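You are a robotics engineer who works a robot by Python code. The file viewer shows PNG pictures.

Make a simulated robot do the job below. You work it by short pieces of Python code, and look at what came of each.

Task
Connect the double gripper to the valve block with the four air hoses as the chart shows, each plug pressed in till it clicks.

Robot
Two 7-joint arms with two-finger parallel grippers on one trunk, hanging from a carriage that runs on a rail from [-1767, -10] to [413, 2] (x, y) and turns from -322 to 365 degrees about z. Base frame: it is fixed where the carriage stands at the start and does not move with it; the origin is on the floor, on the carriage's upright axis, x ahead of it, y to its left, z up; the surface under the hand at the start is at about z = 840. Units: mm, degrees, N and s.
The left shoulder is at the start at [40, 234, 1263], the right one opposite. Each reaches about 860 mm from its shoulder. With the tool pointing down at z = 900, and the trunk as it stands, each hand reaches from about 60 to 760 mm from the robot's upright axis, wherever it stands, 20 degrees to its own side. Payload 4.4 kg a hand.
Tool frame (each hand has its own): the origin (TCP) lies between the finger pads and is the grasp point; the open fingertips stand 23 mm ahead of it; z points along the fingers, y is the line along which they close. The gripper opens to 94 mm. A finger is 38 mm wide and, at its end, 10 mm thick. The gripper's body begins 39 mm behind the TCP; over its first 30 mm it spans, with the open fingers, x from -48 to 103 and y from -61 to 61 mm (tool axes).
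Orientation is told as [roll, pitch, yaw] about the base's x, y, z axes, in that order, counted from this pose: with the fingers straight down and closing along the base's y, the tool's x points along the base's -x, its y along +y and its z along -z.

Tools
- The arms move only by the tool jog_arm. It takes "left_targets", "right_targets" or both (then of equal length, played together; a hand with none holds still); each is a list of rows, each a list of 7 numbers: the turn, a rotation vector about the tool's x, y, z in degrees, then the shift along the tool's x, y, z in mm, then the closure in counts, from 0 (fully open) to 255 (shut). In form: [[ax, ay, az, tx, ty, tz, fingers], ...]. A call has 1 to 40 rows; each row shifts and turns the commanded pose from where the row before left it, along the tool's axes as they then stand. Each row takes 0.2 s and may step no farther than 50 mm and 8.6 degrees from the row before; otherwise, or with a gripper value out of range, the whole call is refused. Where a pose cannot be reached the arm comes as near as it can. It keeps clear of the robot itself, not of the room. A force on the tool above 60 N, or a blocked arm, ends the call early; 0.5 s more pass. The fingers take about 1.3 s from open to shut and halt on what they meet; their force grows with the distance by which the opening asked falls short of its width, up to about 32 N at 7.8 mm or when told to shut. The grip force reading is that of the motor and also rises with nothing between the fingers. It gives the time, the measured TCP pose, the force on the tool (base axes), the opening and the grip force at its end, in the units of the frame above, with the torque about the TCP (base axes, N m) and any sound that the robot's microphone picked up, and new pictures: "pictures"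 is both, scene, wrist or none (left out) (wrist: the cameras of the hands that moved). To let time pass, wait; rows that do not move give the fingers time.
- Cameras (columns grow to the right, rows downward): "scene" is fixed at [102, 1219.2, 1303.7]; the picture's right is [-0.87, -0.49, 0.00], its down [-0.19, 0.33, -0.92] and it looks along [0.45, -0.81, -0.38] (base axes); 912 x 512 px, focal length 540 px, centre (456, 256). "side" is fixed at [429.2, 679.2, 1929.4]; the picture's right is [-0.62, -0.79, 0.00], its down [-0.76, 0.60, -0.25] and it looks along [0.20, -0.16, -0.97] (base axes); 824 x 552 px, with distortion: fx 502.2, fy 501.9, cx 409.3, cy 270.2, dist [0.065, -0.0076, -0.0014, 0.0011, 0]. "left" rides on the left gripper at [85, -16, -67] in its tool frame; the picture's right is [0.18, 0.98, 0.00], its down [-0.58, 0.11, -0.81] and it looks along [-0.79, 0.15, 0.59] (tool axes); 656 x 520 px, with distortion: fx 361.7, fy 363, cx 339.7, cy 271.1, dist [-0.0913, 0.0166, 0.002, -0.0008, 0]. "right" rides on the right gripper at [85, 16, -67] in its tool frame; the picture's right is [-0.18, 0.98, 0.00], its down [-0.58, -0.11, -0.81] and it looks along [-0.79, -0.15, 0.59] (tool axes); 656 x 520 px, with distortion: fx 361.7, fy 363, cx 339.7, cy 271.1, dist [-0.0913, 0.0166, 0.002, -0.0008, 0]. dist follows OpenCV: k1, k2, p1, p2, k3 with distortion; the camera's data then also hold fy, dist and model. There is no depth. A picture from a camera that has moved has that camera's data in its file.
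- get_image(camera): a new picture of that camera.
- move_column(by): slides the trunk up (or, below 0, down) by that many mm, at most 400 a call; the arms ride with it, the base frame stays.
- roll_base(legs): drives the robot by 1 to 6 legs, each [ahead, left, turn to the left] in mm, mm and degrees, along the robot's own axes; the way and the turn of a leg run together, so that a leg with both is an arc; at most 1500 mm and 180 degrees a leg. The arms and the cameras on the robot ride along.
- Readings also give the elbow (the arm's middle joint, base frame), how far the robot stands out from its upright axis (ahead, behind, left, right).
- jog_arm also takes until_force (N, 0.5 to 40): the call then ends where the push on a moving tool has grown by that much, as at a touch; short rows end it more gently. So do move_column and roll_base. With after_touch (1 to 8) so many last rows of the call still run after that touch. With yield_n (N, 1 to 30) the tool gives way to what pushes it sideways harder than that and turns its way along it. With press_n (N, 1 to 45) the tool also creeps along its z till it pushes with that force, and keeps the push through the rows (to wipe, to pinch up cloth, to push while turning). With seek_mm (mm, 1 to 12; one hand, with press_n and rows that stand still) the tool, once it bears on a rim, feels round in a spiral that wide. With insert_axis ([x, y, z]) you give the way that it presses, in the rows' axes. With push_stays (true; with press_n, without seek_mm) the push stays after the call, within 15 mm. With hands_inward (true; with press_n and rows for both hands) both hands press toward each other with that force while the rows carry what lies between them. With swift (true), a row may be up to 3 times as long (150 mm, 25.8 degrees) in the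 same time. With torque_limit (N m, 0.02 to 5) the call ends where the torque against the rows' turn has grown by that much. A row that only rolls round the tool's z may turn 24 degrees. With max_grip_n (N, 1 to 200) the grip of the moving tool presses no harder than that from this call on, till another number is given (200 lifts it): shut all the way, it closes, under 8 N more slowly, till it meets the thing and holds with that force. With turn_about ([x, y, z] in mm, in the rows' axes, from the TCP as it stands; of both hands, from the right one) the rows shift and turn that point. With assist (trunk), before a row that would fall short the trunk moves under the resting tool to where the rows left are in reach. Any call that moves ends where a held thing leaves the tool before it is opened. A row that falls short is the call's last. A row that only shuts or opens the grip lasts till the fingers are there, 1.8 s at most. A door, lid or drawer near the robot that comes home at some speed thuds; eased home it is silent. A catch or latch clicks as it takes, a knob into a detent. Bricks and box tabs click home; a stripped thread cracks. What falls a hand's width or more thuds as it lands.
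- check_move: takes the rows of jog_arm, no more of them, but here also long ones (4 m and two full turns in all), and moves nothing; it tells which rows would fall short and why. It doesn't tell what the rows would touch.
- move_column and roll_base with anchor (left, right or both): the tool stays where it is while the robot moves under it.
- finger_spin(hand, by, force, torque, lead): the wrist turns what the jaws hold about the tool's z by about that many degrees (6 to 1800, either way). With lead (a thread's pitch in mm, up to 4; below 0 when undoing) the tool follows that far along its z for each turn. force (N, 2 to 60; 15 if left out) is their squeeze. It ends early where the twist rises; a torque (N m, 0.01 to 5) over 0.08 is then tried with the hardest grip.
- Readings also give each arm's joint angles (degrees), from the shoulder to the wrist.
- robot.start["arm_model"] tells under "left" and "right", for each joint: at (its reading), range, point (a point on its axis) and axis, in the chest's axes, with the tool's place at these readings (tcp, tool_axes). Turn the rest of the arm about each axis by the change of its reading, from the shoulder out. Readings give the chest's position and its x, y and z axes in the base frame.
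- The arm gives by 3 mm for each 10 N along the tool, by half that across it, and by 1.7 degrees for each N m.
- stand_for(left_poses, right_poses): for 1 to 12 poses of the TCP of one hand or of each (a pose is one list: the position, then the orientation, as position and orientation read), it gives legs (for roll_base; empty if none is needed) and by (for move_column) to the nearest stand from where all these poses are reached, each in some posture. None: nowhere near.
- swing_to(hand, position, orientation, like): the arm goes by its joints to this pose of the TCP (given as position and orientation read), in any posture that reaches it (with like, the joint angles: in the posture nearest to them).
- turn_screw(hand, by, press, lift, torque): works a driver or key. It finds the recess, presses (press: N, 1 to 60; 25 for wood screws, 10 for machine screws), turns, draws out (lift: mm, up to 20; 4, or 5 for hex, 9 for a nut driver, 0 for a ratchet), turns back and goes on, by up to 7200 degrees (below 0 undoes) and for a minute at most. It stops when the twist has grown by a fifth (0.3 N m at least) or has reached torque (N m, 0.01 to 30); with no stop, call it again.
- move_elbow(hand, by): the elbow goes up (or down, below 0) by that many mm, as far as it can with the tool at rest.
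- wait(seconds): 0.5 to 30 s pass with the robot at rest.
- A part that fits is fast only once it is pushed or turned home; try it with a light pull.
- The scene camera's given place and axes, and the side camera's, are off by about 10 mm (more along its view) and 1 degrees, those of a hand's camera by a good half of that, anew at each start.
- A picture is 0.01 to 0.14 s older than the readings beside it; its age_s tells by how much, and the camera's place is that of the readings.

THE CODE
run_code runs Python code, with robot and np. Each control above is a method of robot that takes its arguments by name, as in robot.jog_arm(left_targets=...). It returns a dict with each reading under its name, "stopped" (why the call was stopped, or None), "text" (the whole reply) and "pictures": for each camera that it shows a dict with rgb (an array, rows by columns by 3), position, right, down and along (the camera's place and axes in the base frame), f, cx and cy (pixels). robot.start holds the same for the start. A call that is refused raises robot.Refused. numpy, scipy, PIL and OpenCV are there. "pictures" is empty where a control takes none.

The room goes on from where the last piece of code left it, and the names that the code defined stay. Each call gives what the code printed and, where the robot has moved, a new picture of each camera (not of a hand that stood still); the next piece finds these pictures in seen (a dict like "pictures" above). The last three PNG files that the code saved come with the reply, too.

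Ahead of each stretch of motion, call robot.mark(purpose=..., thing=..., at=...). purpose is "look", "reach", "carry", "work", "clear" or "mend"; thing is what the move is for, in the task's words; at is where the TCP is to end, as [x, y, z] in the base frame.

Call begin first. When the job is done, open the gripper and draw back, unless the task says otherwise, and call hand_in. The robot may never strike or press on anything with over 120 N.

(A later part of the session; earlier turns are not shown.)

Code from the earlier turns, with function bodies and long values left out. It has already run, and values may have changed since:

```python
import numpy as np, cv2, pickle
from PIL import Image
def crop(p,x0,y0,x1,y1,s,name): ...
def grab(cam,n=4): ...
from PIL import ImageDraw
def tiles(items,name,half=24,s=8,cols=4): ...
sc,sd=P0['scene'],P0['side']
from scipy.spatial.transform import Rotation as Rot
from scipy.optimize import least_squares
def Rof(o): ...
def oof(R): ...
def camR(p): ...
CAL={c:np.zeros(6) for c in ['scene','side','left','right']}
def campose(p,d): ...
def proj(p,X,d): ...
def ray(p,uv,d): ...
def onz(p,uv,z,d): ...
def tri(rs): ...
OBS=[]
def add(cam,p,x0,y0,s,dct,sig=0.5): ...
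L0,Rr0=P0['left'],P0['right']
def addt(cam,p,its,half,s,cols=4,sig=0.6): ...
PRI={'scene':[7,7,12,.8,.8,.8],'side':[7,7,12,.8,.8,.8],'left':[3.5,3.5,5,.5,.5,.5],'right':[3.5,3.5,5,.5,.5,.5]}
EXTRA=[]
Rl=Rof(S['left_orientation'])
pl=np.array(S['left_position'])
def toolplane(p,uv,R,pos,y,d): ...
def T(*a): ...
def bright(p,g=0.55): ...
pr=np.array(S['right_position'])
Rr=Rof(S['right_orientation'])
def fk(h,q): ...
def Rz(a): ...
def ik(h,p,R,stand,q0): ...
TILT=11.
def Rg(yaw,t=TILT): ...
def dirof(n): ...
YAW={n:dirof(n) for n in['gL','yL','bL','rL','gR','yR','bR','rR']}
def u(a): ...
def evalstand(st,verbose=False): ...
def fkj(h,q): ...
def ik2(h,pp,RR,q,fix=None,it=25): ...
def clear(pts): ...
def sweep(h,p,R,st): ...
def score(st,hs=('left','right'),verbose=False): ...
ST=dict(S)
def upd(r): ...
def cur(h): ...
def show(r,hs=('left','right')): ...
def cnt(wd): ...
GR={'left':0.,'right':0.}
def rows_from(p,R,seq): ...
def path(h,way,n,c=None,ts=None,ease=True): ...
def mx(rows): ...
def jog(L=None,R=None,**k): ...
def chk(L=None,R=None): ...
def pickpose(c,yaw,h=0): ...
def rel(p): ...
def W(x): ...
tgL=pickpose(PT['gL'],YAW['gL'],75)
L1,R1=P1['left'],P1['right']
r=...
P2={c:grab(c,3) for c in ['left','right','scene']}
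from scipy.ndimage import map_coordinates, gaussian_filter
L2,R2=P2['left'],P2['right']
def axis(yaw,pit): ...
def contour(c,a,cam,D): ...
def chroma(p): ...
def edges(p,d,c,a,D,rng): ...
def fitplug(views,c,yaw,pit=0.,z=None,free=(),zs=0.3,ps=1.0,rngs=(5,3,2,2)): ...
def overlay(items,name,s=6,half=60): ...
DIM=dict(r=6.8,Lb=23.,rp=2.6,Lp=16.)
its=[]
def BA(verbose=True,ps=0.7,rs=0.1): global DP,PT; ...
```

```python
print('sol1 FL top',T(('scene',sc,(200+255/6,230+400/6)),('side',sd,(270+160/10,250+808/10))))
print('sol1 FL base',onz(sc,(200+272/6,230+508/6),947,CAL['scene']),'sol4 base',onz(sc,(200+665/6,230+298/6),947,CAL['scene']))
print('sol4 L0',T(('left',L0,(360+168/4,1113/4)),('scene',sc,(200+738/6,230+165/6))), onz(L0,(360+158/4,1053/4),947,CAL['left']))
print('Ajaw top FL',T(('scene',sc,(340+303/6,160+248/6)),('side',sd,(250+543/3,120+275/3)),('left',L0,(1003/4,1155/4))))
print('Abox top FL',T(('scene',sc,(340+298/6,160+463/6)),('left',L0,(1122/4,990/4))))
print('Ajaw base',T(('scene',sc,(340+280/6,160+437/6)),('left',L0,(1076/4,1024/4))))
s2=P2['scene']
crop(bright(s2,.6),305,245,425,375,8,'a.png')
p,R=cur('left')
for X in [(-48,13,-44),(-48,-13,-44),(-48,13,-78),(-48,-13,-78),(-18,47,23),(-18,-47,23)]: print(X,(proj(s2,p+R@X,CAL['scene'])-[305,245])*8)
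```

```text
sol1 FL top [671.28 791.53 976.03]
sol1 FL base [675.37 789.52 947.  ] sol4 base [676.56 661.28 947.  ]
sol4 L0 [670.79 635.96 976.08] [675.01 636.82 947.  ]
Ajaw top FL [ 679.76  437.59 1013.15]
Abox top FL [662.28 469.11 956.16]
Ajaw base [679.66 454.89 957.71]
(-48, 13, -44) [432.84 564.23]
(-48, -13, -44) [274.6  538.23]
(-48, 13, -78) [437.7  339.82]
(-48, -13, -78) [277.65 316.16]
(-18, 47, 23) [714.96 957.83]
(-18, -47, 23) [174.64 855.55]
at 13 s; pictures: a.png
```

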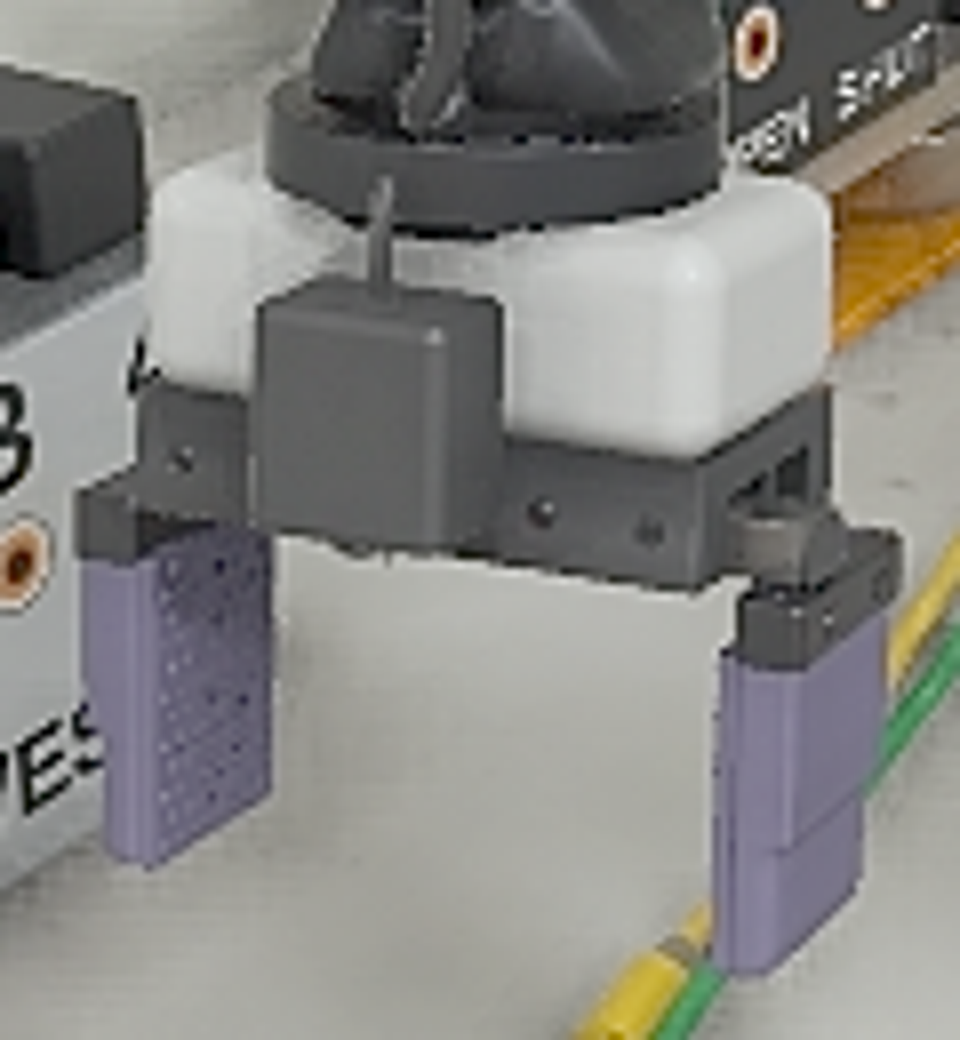

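```python
ZT=838.7; ZP=ZT+6.9
DIM=dict(r=6.75,Lb=23.5,rp=2.6,Lp=16.)
AL={'left':16.9,'right':14.4}
def pickp(h,x,z):
    p=np.array(x[:3],float)-u(x[3])*AL[h]; p[2]=z; return p
xg={}
for h,p,n in[('left',L2,'gL'),('right',R2,'gR')]:
    xg[h],D,e,m=fitplug([(h,p)],PT[n],YAW[n],z=ZP); print(xg[h],e,m)
tl,tr=pickp('left',xg['left'],869.5),pickp('right',xg['right'],869.5)
Lr=path('left',[(tl,[0,-TILT,xg['left'][3]])],7,c=cnt(36)); Rw=path('right',[(tr,[0,-TILT,xg['right'][3]])],7,c=cnt(36))
robot.mark(purpose='reach',thing='green hose plugs',at=[float(x) for x in tl])
r=jog(Lr,Rw); show(r); print(tl,tr)
```

```text
[497.81 767.27 845.53 101.42   0.96] 0.23862821424845299 41
[ 468.29  167.09  845.62 -117.6     0.57] 0.1543277992089989 41
t 15.1 stopped: None
left [501.7, 750.2, 868.8] [0.0, -11.0, 101.5] F [0.1, -0.2, -0.3] M [-0.05, -0.03, 0.0] w 35.5 g 0.0 
   q [59.1, 53.4, -77.8, 67.0, 66.7, -69.0, 81.2] elbow [239.3, 565.6, 1137.5]
right [475.1, 180.2, 869.5] [0.0, -11.1, -117.5] F [0.8, -0.1, -0.2] M [-0.02, 0.02, 0.04] w 36.1 g 0.1 
   q [56.7, 3.0, -105.2, 113.7, -115.8, 89.6, 90.5] elbow [767.3, 38.8, 1047.2]
   left joints allow a turn about the tool's z of : [250.0, -90.0]
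   right joints allow a turn about the tool's z of : [100.0, -270.0]
[501.16 750.7  869.5 ] [474.96 179.85 869.5 ]
at 15 s; pictures: scene, right, left, side
```

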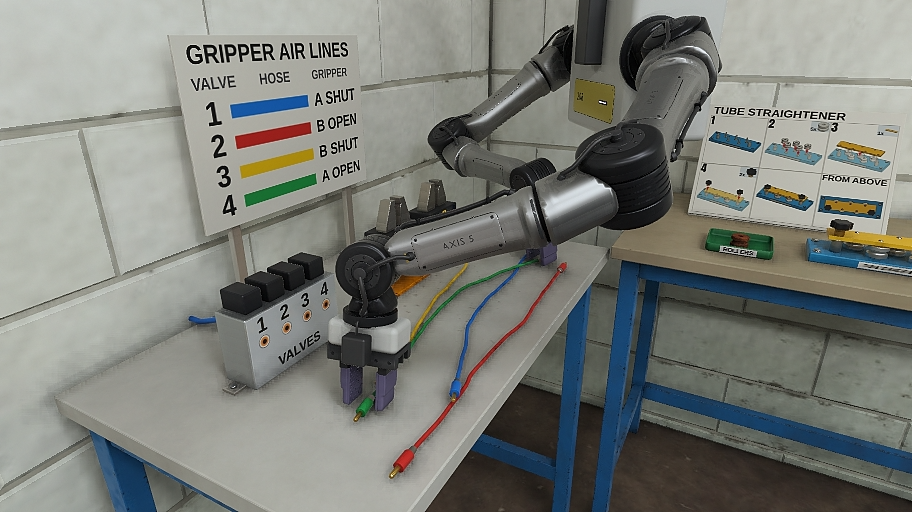

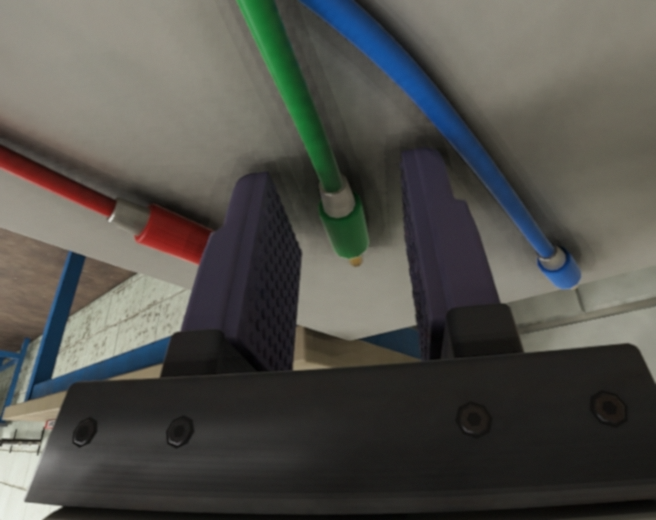

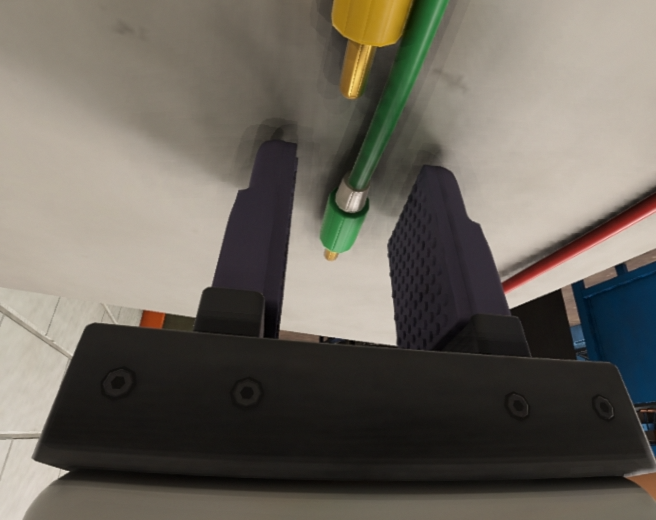

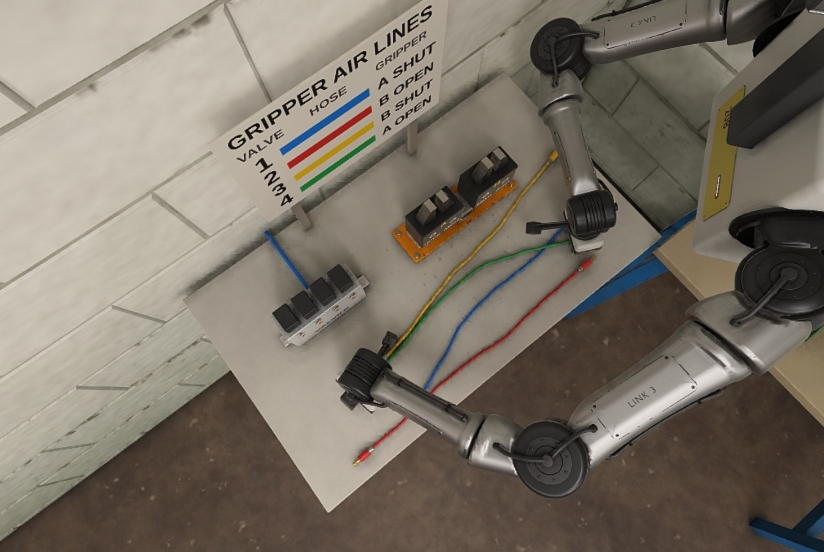

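```python
P3={c:grab(c,3) for c in ['left','right']}
its=[]
for h,p2 in[('left',L2),('right',R2)]:
    x,D,e,m=fitplug([(h,p2),(h,P3[h])],xg[h][:3],xg[h][3],free=('r',),ps=2); p,R=cur(h)
    print(h,x,e,m,'rel',Rz(-x[3])@(x[:3]-p)); its.append((h,P3[h],x,D))
overlay(its,'a.png')
def line(h,d,n,c=None):
    p,R=cur(h); c=GR[h] if c is None else c
    return [[0.,0.,0.]+[float(v) for v in R.T@np.array(d,float)/n]+[c] for i in range(n)]
r=jog(line('left',[0,0,-8],9),line('right',[0,0,-8.7],9),until_force=2.5); show(r)
```

```text
left [498.13 767.55 845.02 101.05   2.96   6.97] 0.8638653271656829 71 rel [ 17.71   0.18 -23.78]
right [ 468.29  167.2   846.01 -117.64   -0.47    6.68] 0.34120194512936597 64 rel [ 14.67   0.   -23.49]
t 16.7 stopped: stopped in row 6 (left hand): the force on the tool changed by as much as was asked; the commanded pose now lies on the row's line, as far along as the tool got
left [503.6, 751.5, 866.5] [0.0, -10.9, 101.5] F [0.2, -0.2, 0.5] M [-0.02, -0.02, 0.0] w 35.5 g 0.1 
   q [58.8, 53.0, -77.7, 66.4, 66.7, -68.7, 81.0] elbow [242.7, 564.8, 1137.6]
right [473.4, 180.6, 865.9] [0.0, -11.0, -117.4] F [-0.4, 0.5, 0.2] M [-0.02, 0.02, 0.02] w 36.1 g 0.0 
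   q [56.4, 2.9, -105.4, 113.2, -116.1, 89.3, 90.3] elbow [767.2, 37.5, 1047.9]
   left joints allow a turn about the tool's z of : [250.0, -90.0]
   right joints allow a turn about the tool's z of : [100.0, -270.0]
   stopped in row 6 (left hand) : the force on the tool changed by as much as was asked; the commanded pose now lies on the row's line, as far along as the tool got
at 17 s; pictures: scene, right, left, side, a.png
```

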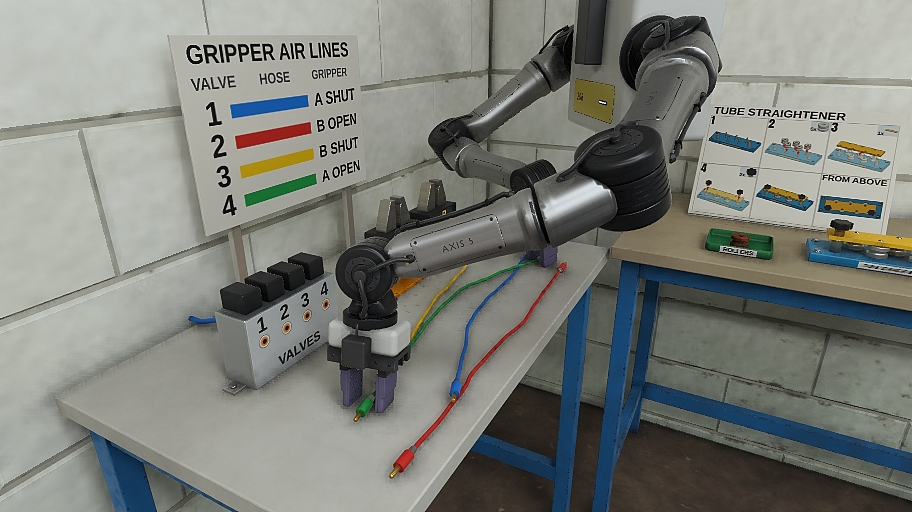

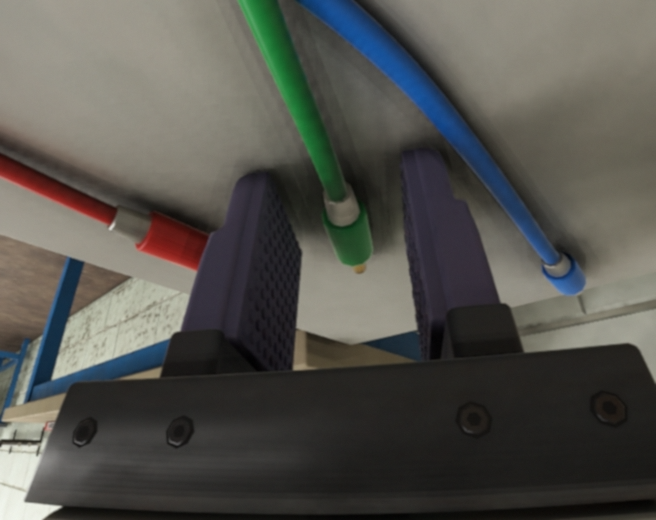

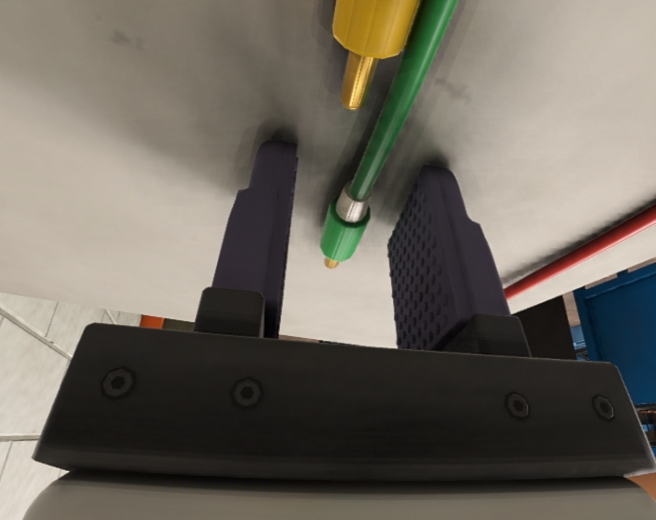

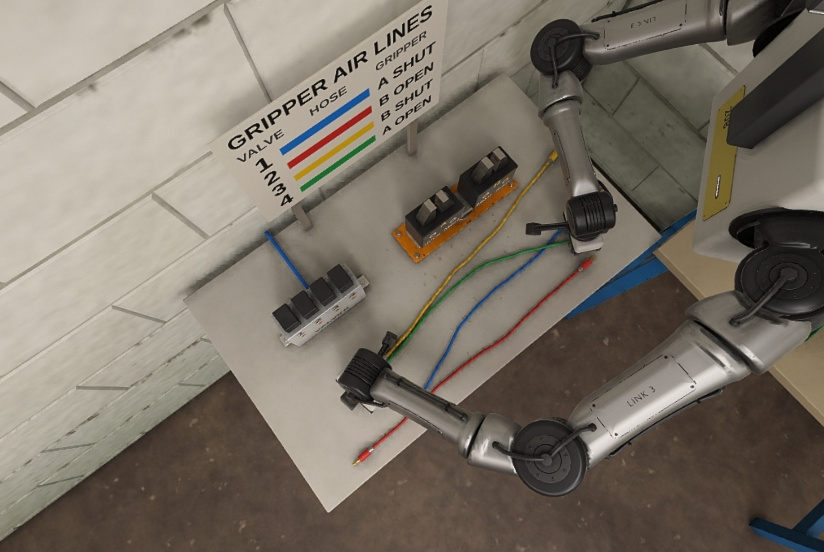

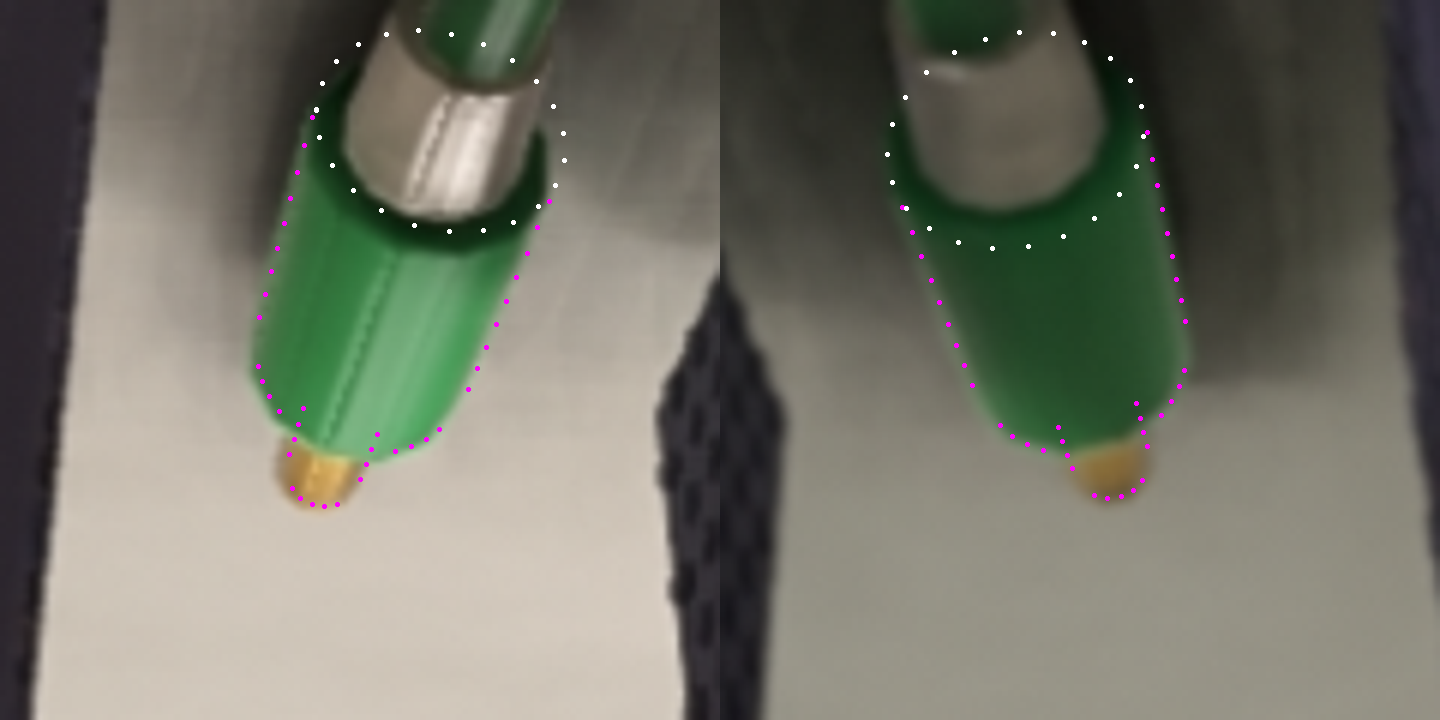

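```python
robot.mark(purpose='reach',thing='green hose plugs',at=[float(x) for x in cur('left')[0]])
z=[[0,0,0,0,0,0,255.]]
r=jog(z,z); show(r)
P4={c:grab(c,3) for c in ['left','right']}
im=Image.new('RGB',(1400,900))
for k,h in enumerate(['left','right']): im.paste(Image.fromarray(bright(P4[h],.7)['rgb']).crop((270,130,410,310)).resize((700,900),Image.BICUBIC),(700*k,0))
im.save('a.png')
```

```text
t 17.7 stopped: None
left [503.4, 751.5, 866.6] [0.0, -11.1, 101.5] F [-0.3, 0.3, 0.4] M [0.02, 0.04, -0.02] w 12.7 g 32.1 
   q [58.8, 53.0, -77.8, 66.5, 66.4, -68.8, 81.3] elbow [242.7, 564.8, 1137.6]
right [475.8, 180.4, 867.1] [0.0, -11.0, -117.4] F [0.1, 1.4, 0.5] M [0.01, -0.01, 0.0] w 12.3 g 32.5 
   q [56.4, 3.0, -105.5, 113.4, -116.2, 89.3, 90.4] elbow [768.4, 36.1, 1048.6]
   left_mean force : [-0.12, -0.02, 0.54]
   right_mean force : [-0.08, 0.07, 0.54]
   left joints allow a turn about the tool's z of : [250.0, -90.0]
   right joints allow a turn about the tool's z of : [100.0, -270.0]
at 18 s; pictures: scene, right, left, side, a.png
```

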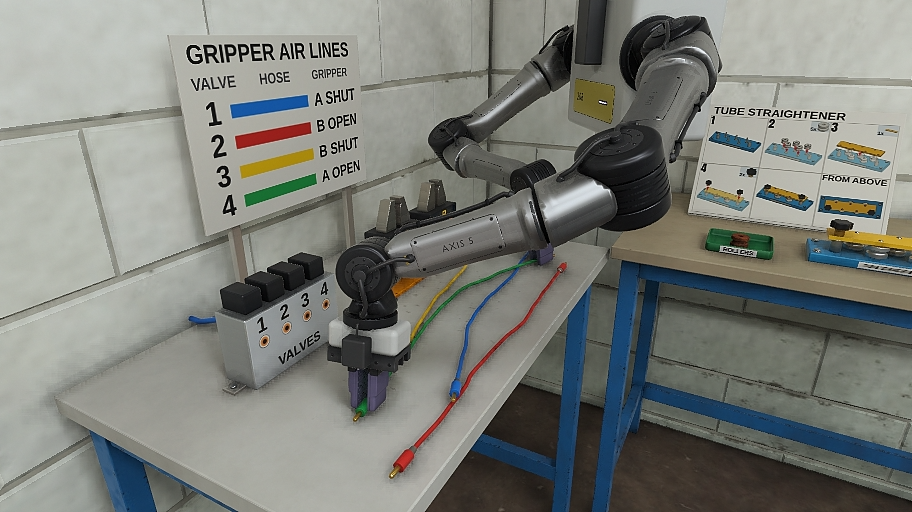

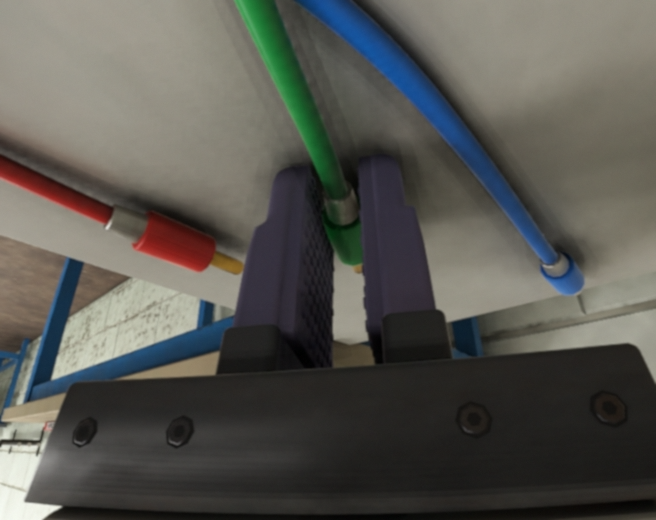

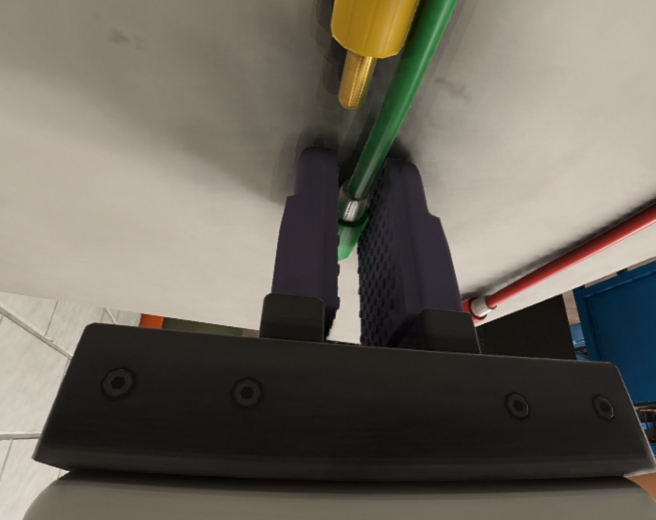

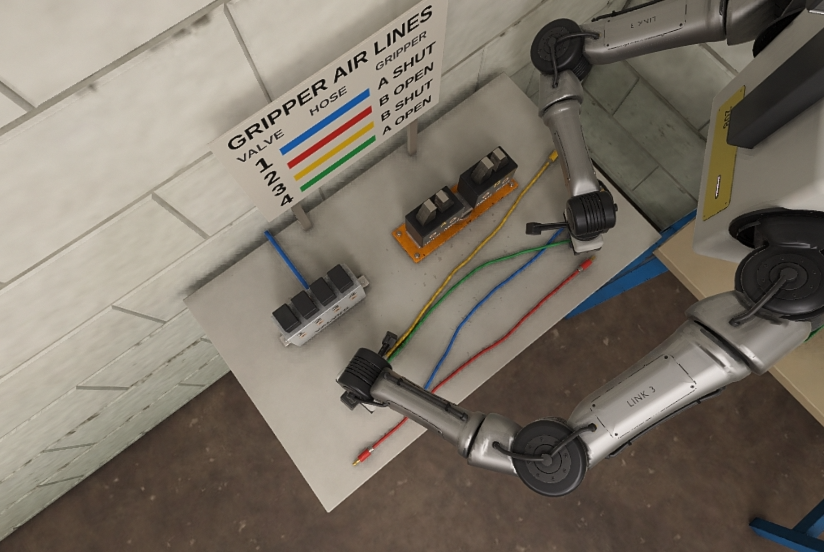

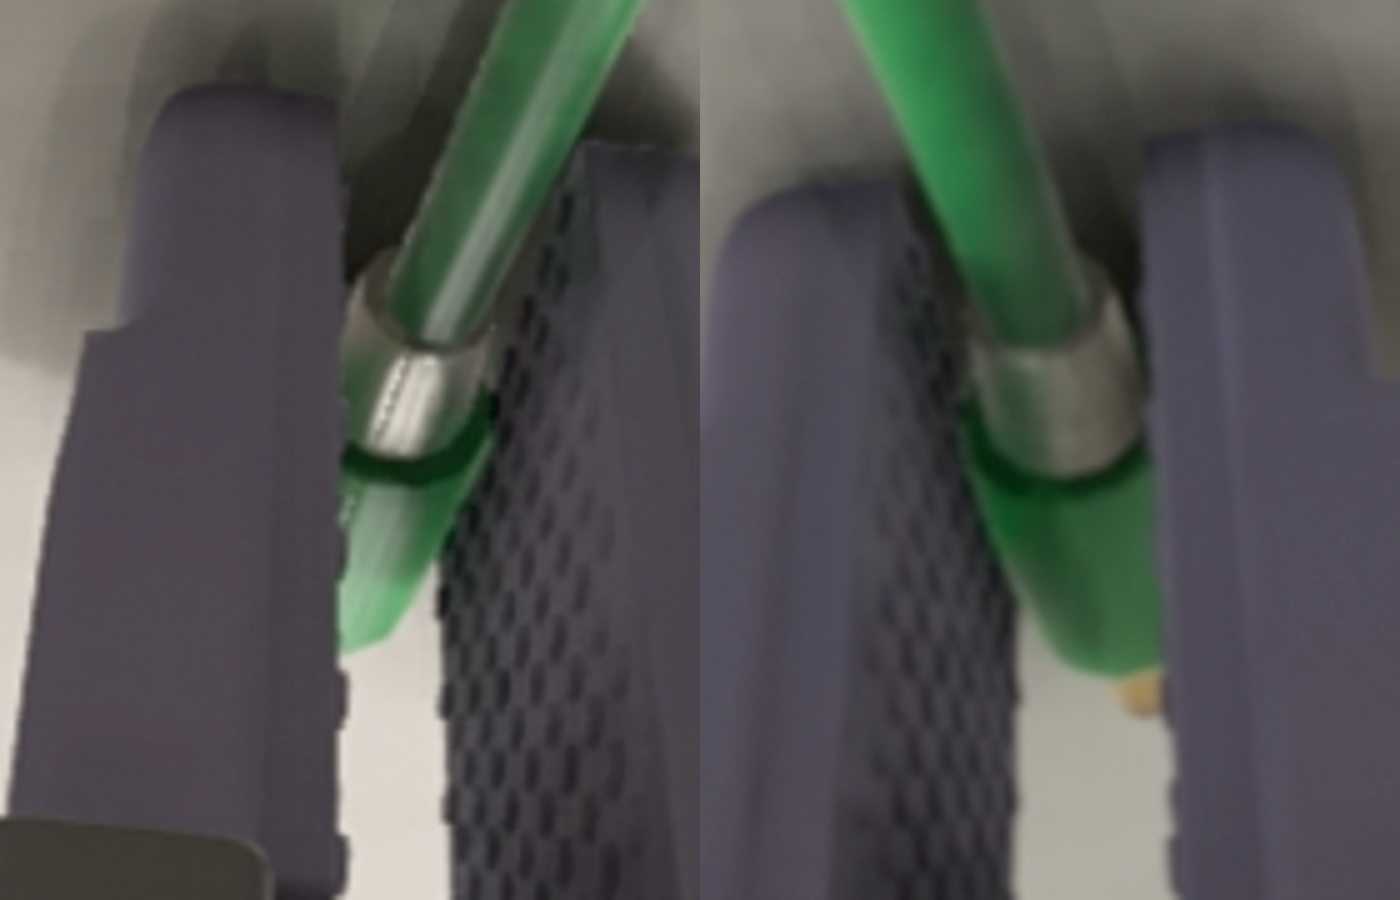

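```python
ZT=840.; ZP=846.9
EXTRA.append(lambda C,Q:np.array([Q[n][2]-ZP for n in['rL','gL','rR']])/0.6)
BA(['V1','V2','V3','V4','AO','AS','BO','BS','gL','gR'])
# smoothed pose estimate (the readings carry ~0.7 mm noise)
EST={'left':np.array([502.4,750.9,866.4]),'right':np.array([474.9,180.3,866.3])}; VAR={'left':.25,'right':.25}
def cur(h): return EST[h].copy(),Rof(ST[h+'_orientation'])
def jog(L=None,R=None,**k):
    a={}; pred={}
    for h,rows in(('left',L),('right',R)):
        p,M=cur(h); dist=0
        if rows is not None:
            a[h+'_targets']=rows; GR[h]=rows[-1][6]
            for row in rows:
                p=p+M@np.array(row[3:6]); M=M@Rot.from_rotvec(np.radians(row[:3])).as_matrix(); dist+=np.linalg.norm(row[3:6])
        pred[h]=(p,dist,rows is not None)
    r=upd(robot.jog_arm(**a,**k))
    for h,(p,dist,mv) in pred.items():
        m=np.array(r[h+'_position'])
        if (mv and (r['stopped'] or 'press_n' in k)) or np.linalg.norm(m-p)>4: EST[h]=m; VAR[h]=.5
        else:
            V=VAR[h]+(0.003*dist)**2+0.01; g=V/(V+.5); EST[h]=p+g*(m-p); VAR[h]=V*(1-g)
    return r
# plug centre in each tool frame
HOLD={}
for h in EST:
    p,R=cur(h); c=np.r_[PT['gL' if h=='left' else 'gR'][:2],ZP]; v=Rz(-ST[h+'_orientation'][2])@(c-p); v[1]=0; HOLD[h]=v; print(h,v)
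FY=0.3
def insp(h,n,gap):
    """TCP place with the pin's tip gap mm before socket n"""
    return PT[n]-u(FY)*(gap+DIM['Lp']+DIM['Lb']/2)-Rz(FY)@HOLD[h]
tl,tr=insp('left','V4',14),insp('right','AO',14); print(tl,tr)
oL=[0,-TILT,FY]
ts=[0,.22,.6,1]
Lr=path('left',[([500,745,925],[0,-TILT,92]),([505,700,985],[0,-TILT,42]),(tl,oL)],28,ts=ts)
Rw=path('right',[([477,190,925],[0,-TILT,-107]),([500,345,995],[0,-TILT,-50]),(tr,oL)],28,ts=ts)
print(mx(Lr),mx(Rw)); chk(Lr,Rw)
STAND=(355.4,37.8,0.5)
def simarm(h,rows,every=4):
    p,M=cur(h); q=np.array(ST[h+'_joint angles']); B=Rz(STAND[1]); c=np.array([355.4,2.5,1263.3])
    for i,row in enumerate(rows):
        p=p+M@np.array(row[3:6]); M=M@Rot.from_rotvec(np.radians(row[:3])).as_matrix()
        q,e,pts=ik2(h,B.T@(p-c),B.T@M,q); Wp=pts@B.T+c
        if i%every==every-1 or i==len(rows)-1: print(i,q.round(0),'elbow',Wp[3].round(0),'clear %.0f'%clear(Wp))
simarm('right',Rw)
```

```text
cost 27.15951728993049 164
scene [-8.    3.37  8.85  0.25  0.12  0.27] +- [1.72 1.54 1.66 0.1  0.11 0.12]
side [ 0.57  0.1   6.1  -0.42 -0.36 -0.35] +- [3.77 4.05 1.79 0.21 0.2  0.11]
left [-3.82  0.04  7.67 -0.06  0.18 -0.01] +- [0.55 0.57 0.67 0.15 0.13 0.11]
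right [-1.75 -1.12 11.25  0.54  0.26 -0.3 ] +- [0.81 0.67 0.83 0.25 0.27 0.19]
 pic left [ 284.5  479.7 1263.6] [ 0.01  0.25  0.   -0.09  0.04 -0.02]
 pic right [ 506.3   90.3 1240.5] [-0.02 -0.1  -0.15  0.02  0.01 -0.01]
 pic left [ 287.3  556.7 1263.9] [ 0.12 -0.53 -0.56  0.13 -0.02  0.01]
 pic left [535.1 658.4 991.9] [-0.16  0.27 -0.17 -0.03 -0.01  0.02]
 pic right [537.6 257.6 991.5] [-0.18  0.24 -0.04 -0.01 -0.01 -0.  ]
AO [661.34 442.43 923.59] +- [1.01 0.89 0.82] maxres 0.1
AS [661.35 388.36 923.6 ] +- [1.04 0.94 0.85] maxres 0.5
BO [662.46 297.67 923.59] +- [0.94 1.14 0.84] maxres 0.2
BS [662.66 243.6  923.6 ] +- [0.89 1.02 0.84] maxres 0.3
V1 [659.63 776.84 904.46] +- [1.13 1.01 0.78] maxres 0.3
V2 [659.62 734.55 904.43] +- [1.02 0.93 0.8 ] maxres 0.4
V3 [659.8  692.2  904.44] +- [1.01 0.93 0.8 ] maxres 0.3
V4 [659.88 650.43 904.48] +- [0.98 0.9  0.81] maxres 0.3
gL [498.17 767.14 846.83] +- [0.8  0.79 0.46] maxres 0.4
gR [467.98 166.89 845.81] +- [0.75 0.97 1.09] maxres 0.3
left [ 16.75   0.   -19.5 ]
right [ 15.09   0.   -19.4 ]
[601.38 650.12 923.98] [604.5  442.14 942.99]
(np.float64(7.0), np.float64(13.3)) (np.float64(8.0), np.float64(25.6))
every row is in reach
3 [  59.    2. -104.  116. -113.   92.   90.] elbow [ 772.   48. 1062.] clear 52
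7 [  63.    0. -101.  117. -108.   94.   83.] elbow [ 774.   68. 1087.] clear 53
11 [  71.   -7.  -98.  107. -101.   97.   56.] elbow [ 757.  114. 1137.] clear 66
15 [ 77. -15. -97.  91. -99.  97.  16.] elbow [ 726.  152. 1181.] clear 98
19 [  79.  -17.  -99.   80. -102.   93.  -15.] elbow [ 715.  162. 1194.] clear 105
23 [  79.  -17. -102.   72. -104.   87.  -40.] elbow [ 715.  162. 1193.] clear 91
27 [  78.  -17. -104.   66. -106.   82.  -56.] elbow [ 716.  159. 1184.] clear 66
at 18 s; pictures: scene, side
```

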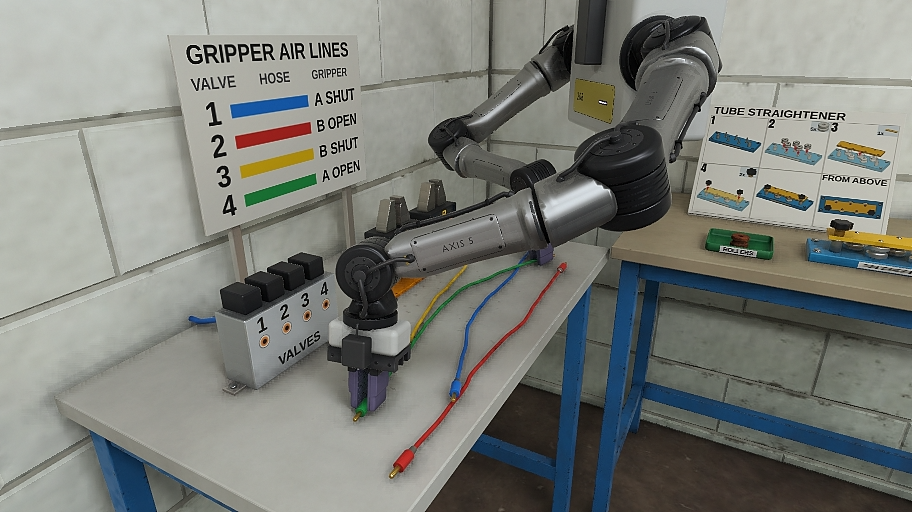

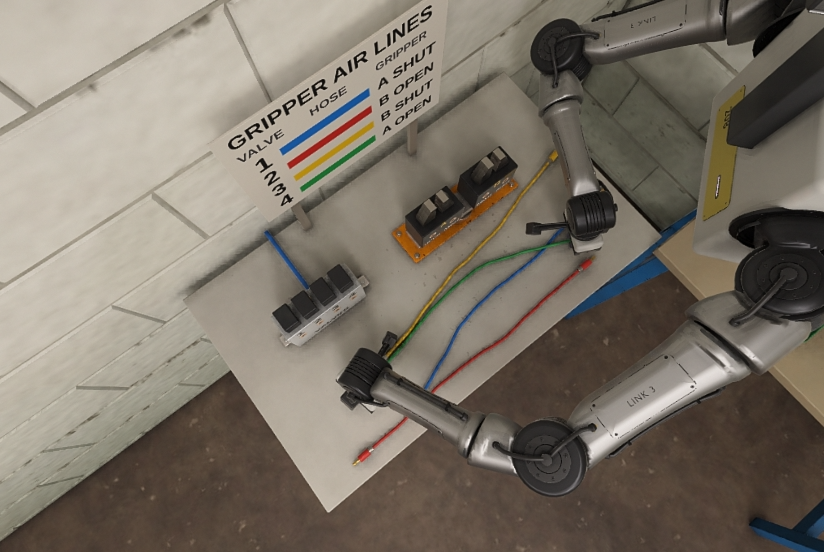

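```python
robot.mark(purpose='carry',thing='green hose to valve 4 and A OPEN',at=[float(x) for x in tl])
r=jog(Lr,Rw); show(r); print(EST)
P5={c:grab(c,3) for c in ['left','right','scene']}
im=Image.new('RGB',(1400,900))
for k,h in enumerate(['left','right']): im.paste(Image.fromarray(bright(P5[h],.7)['rgb']).crop((270,130,410,310)).resize((700,900),Image.BICUBIC),(700*k,0))
im.save('a.png')
crop(bright(P5['scene'],.8),270,190,470,350,7,'b.png')
```

```text
t 23.9 stopped: None
left [602.1, 649.9, 923.2] [0.0, -11.0, 0.4] F [0.5, 0.2, -0.2] M [0.01, -0.01, 0.0] w 12.7 g 32.3 
   q [64.0, 51.4, -78.7, 80.6, 77.2, -67.5, -8.8] elbow [258.8, 573.3, 1158.6]
right [607.7, 439.7, 943.9] [0.2, -10.7, -0.1] F [1.8, 0.5, -0.5] M [0.0, -0.01, 0.02] w 12.3 g 32.5 
   q [78.4, -16.4, -104.0, 65.9, -105.3, 81.5, -56.0] elbow [716.2, 157.0, 1185.0]
   left joints allow a turn about the tool's z of : [160.0, -180.0]
   right joints allow a turn about the tool's z of : [250.0, -110.0]
{'left': array([601.84, 649.98, 923.48]), 'right': array([607.7, 439.7, 943.9])}
at 24 s; pictures: scene, right, left, side, a.png, b.png
```

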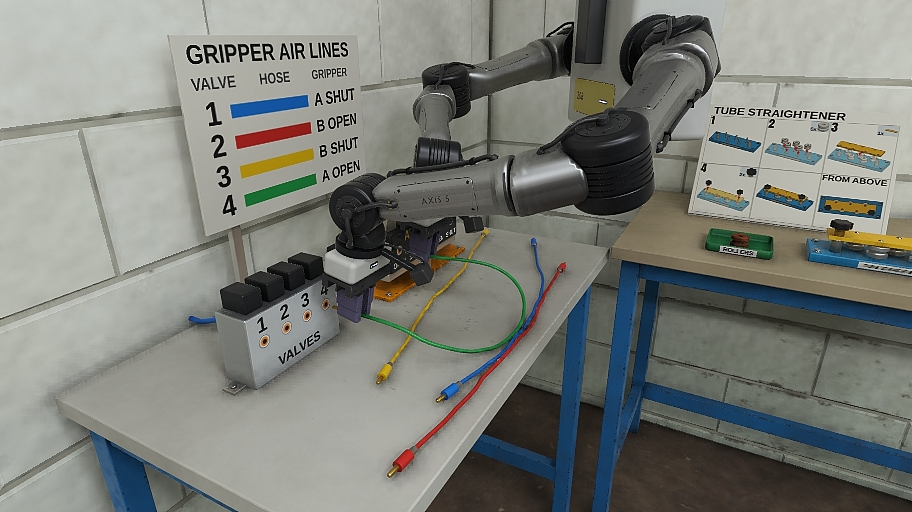

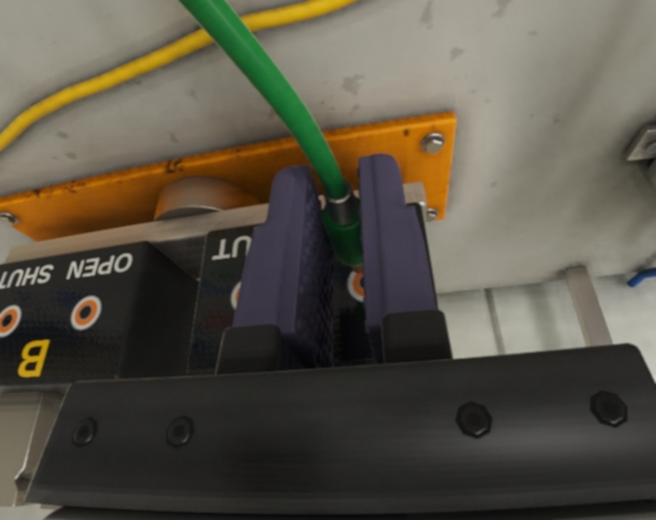

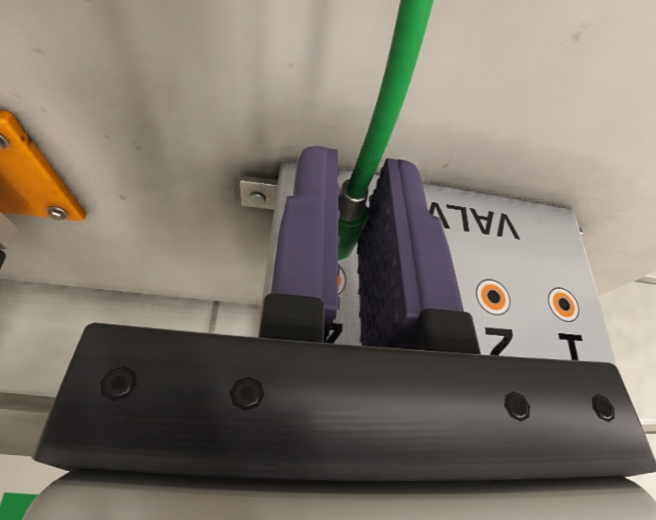

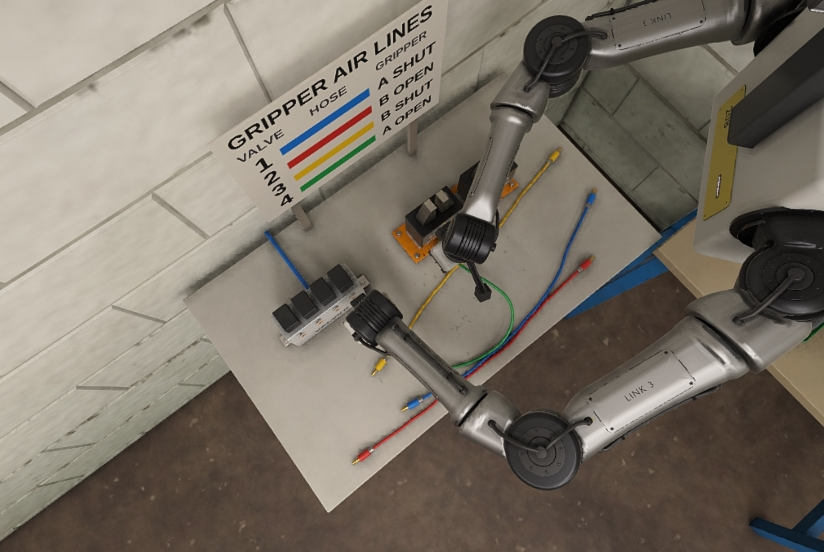

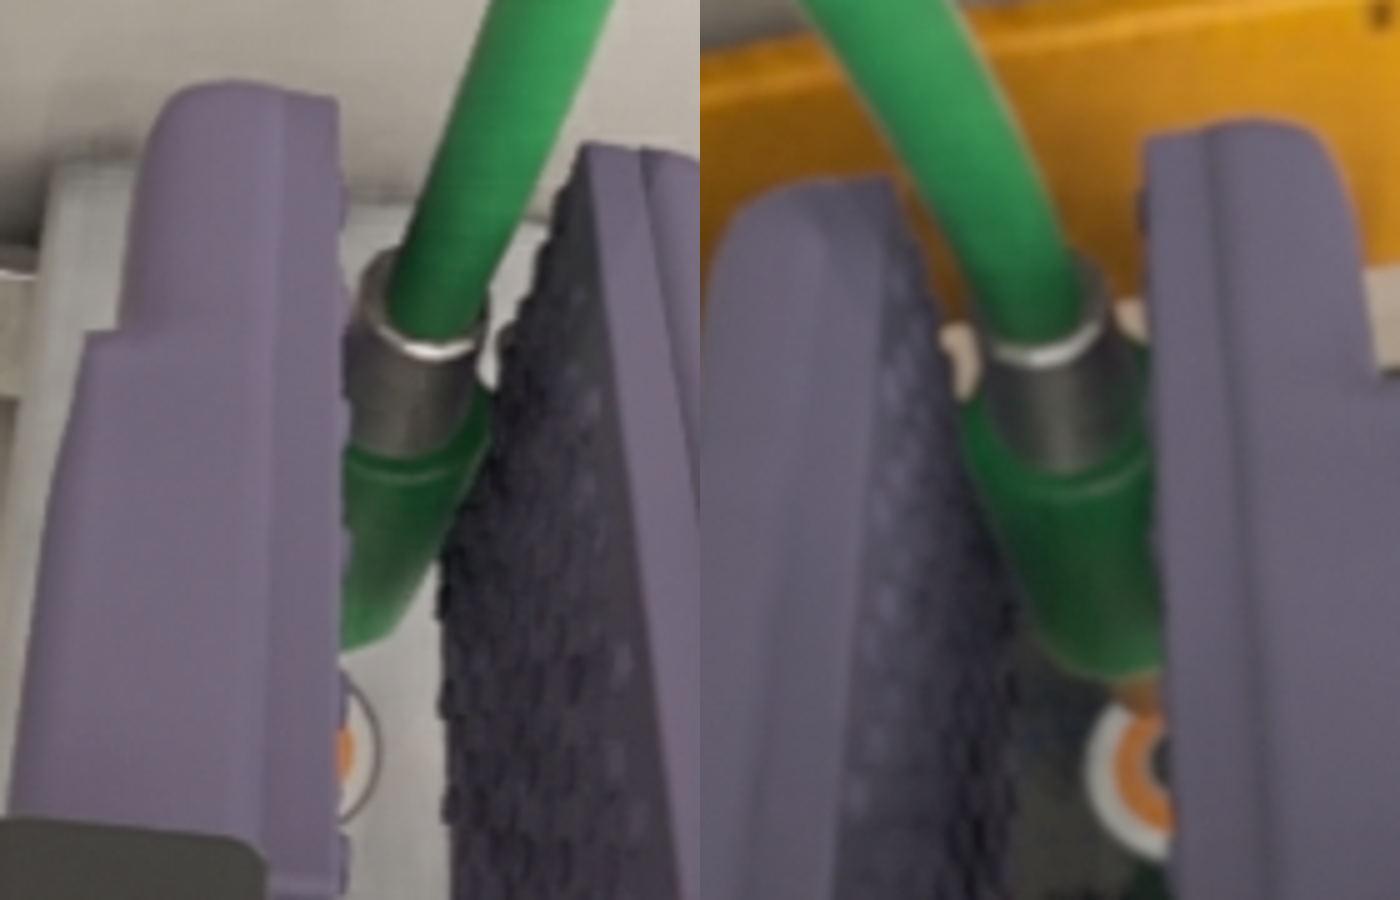

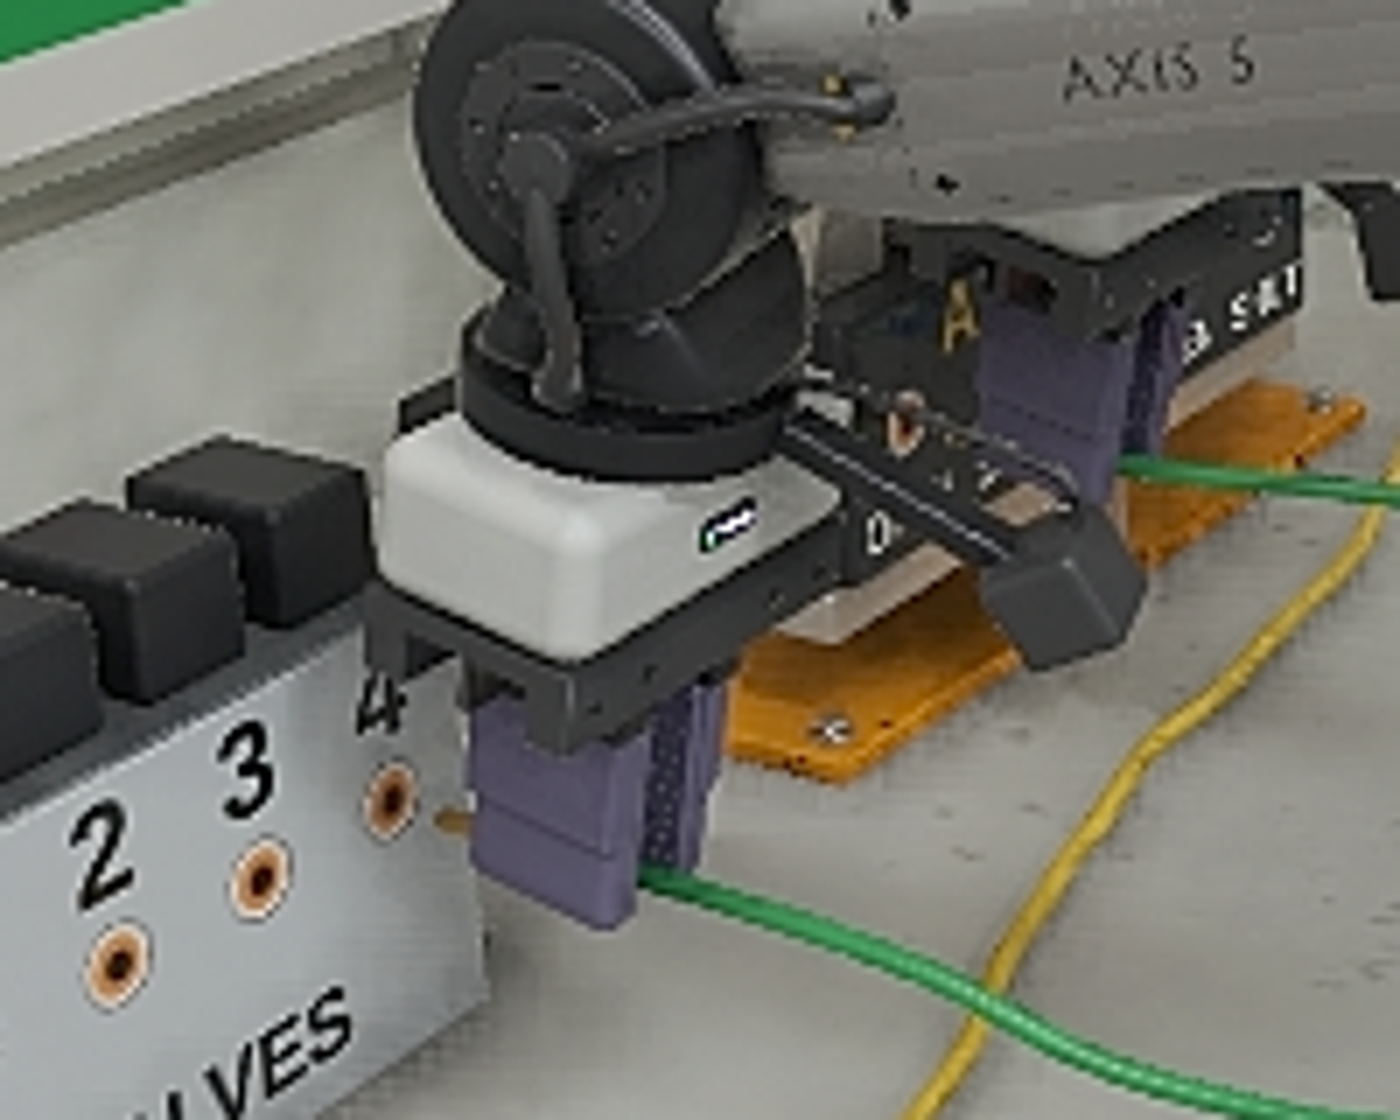

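```python
def sockpix(p,uv,rad=11):
    """centre of the orange ring round a socket"""
    f=p['rgb'].astype(float); o=(f[...,0]-f[...,2])/(f.sum(2)+30); c=np.array(uv,float)
    yy,xx=np.mgrid[:o.shape[0],:o.shape[1]]
    m=((xx+.5-c[0])**2+(yy+.5-c[1])**2<(rad*1.6)**2); th=0.5*(np.percentile(o[m],90)+np.percentile(o[m],25))
    x0,y0=int(max(c[0]-rad*2,0)),int(c[1]-rad*2); sub=cv2.resize(o[y0:y0+4*rad,x0:x0+4*rad],None,fx=6,fy=6,interpolation=cv2.INTER_CUBIC)
    cs,_=cv2.findContours((sub>th).astype(np.uint8),cv2.RETR_EXTERNAL,cv2.CHAIN_APPROX_NONE)
    cs=[k for k in cs if len(k)>60]; k=min(cs,key=lambda k:np.linalg.norm(k.mean(0)[0]/6+[x0,y0]-c))
    e=cv2.fitEllipse(k); return np.array([x0,y0])+(np.array(e[0])+.5)/6,np.array(e[1])/6
L5,R5=P5['left'],P5['right']
for cn,p,ns in[('left',L5,['V1','V2','V4','bBL']),('right',R5,['BO','BS','AO','bFL','bFR','bBL'])]:
    for n in ns:
        q=proj(p,PT[n],CAL[cn]); print(n,q, sockpix(p,q) if n in('V1','V2','BO') else '')
tiles([(L5,57,212,'bBL'),(L5,333,280,'V4'),(bright(R5,.8),432,143,'bFL'),(bright(R5,.8),362,286,'AO'),(bright(R5,.8),20,320,'BS'),(P5['scene'],330,305,'V4')],'a.png',half=20,s=11,cols=3)
for h in EST:
    p,R=cur(h); tip=p+Rz(ST[h+'_orientation'][2])@(HOLD[h]+[27.75,0,0]); print(h,'tip',tip,proj(P5[h],tip,CAL[h]),proj(P5['scene'],tip,CAL['scene']),'cam-implied TCP',P5[h]['position']-R@[85,-16 if h=='left' else 16,-67])
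print(proj(P5['scene'],PT['V4'],CAL['scene']))
```

```text
V1 [564.87 302.62] (array([563.75, 304.66]), array([18.28, 26.88]))
V2 [493.81 294.62] (array([493.33, 297.04]), array([21.09, 27.71]))
V4 [324.31 276.12] 
bBL [ 55.16 210.49] 
BO [ 82.67 312.42] (array([ 86.03, 312.75]), array([17.93, 27.81]))
BS [  3.83 320.57] 
AO [367.84 282.33] 
bFL [433.   141.19] 
bFR [  4.65 216.8 ] 
bBL [429.2  213.66] 
left tip [646.34 650.29 903.98] [329.07 261.77] [332.89 306.58] cam-implied TCP [602.61 650.47 924.85]
right tip [650.54 439.63 924.5 ] [358.13 274.19] [405.16 250.36] cam-implied TCP [607.84 440.37 942.69]
[326.16 304.44]
at 24 s; pictures: a.png
```

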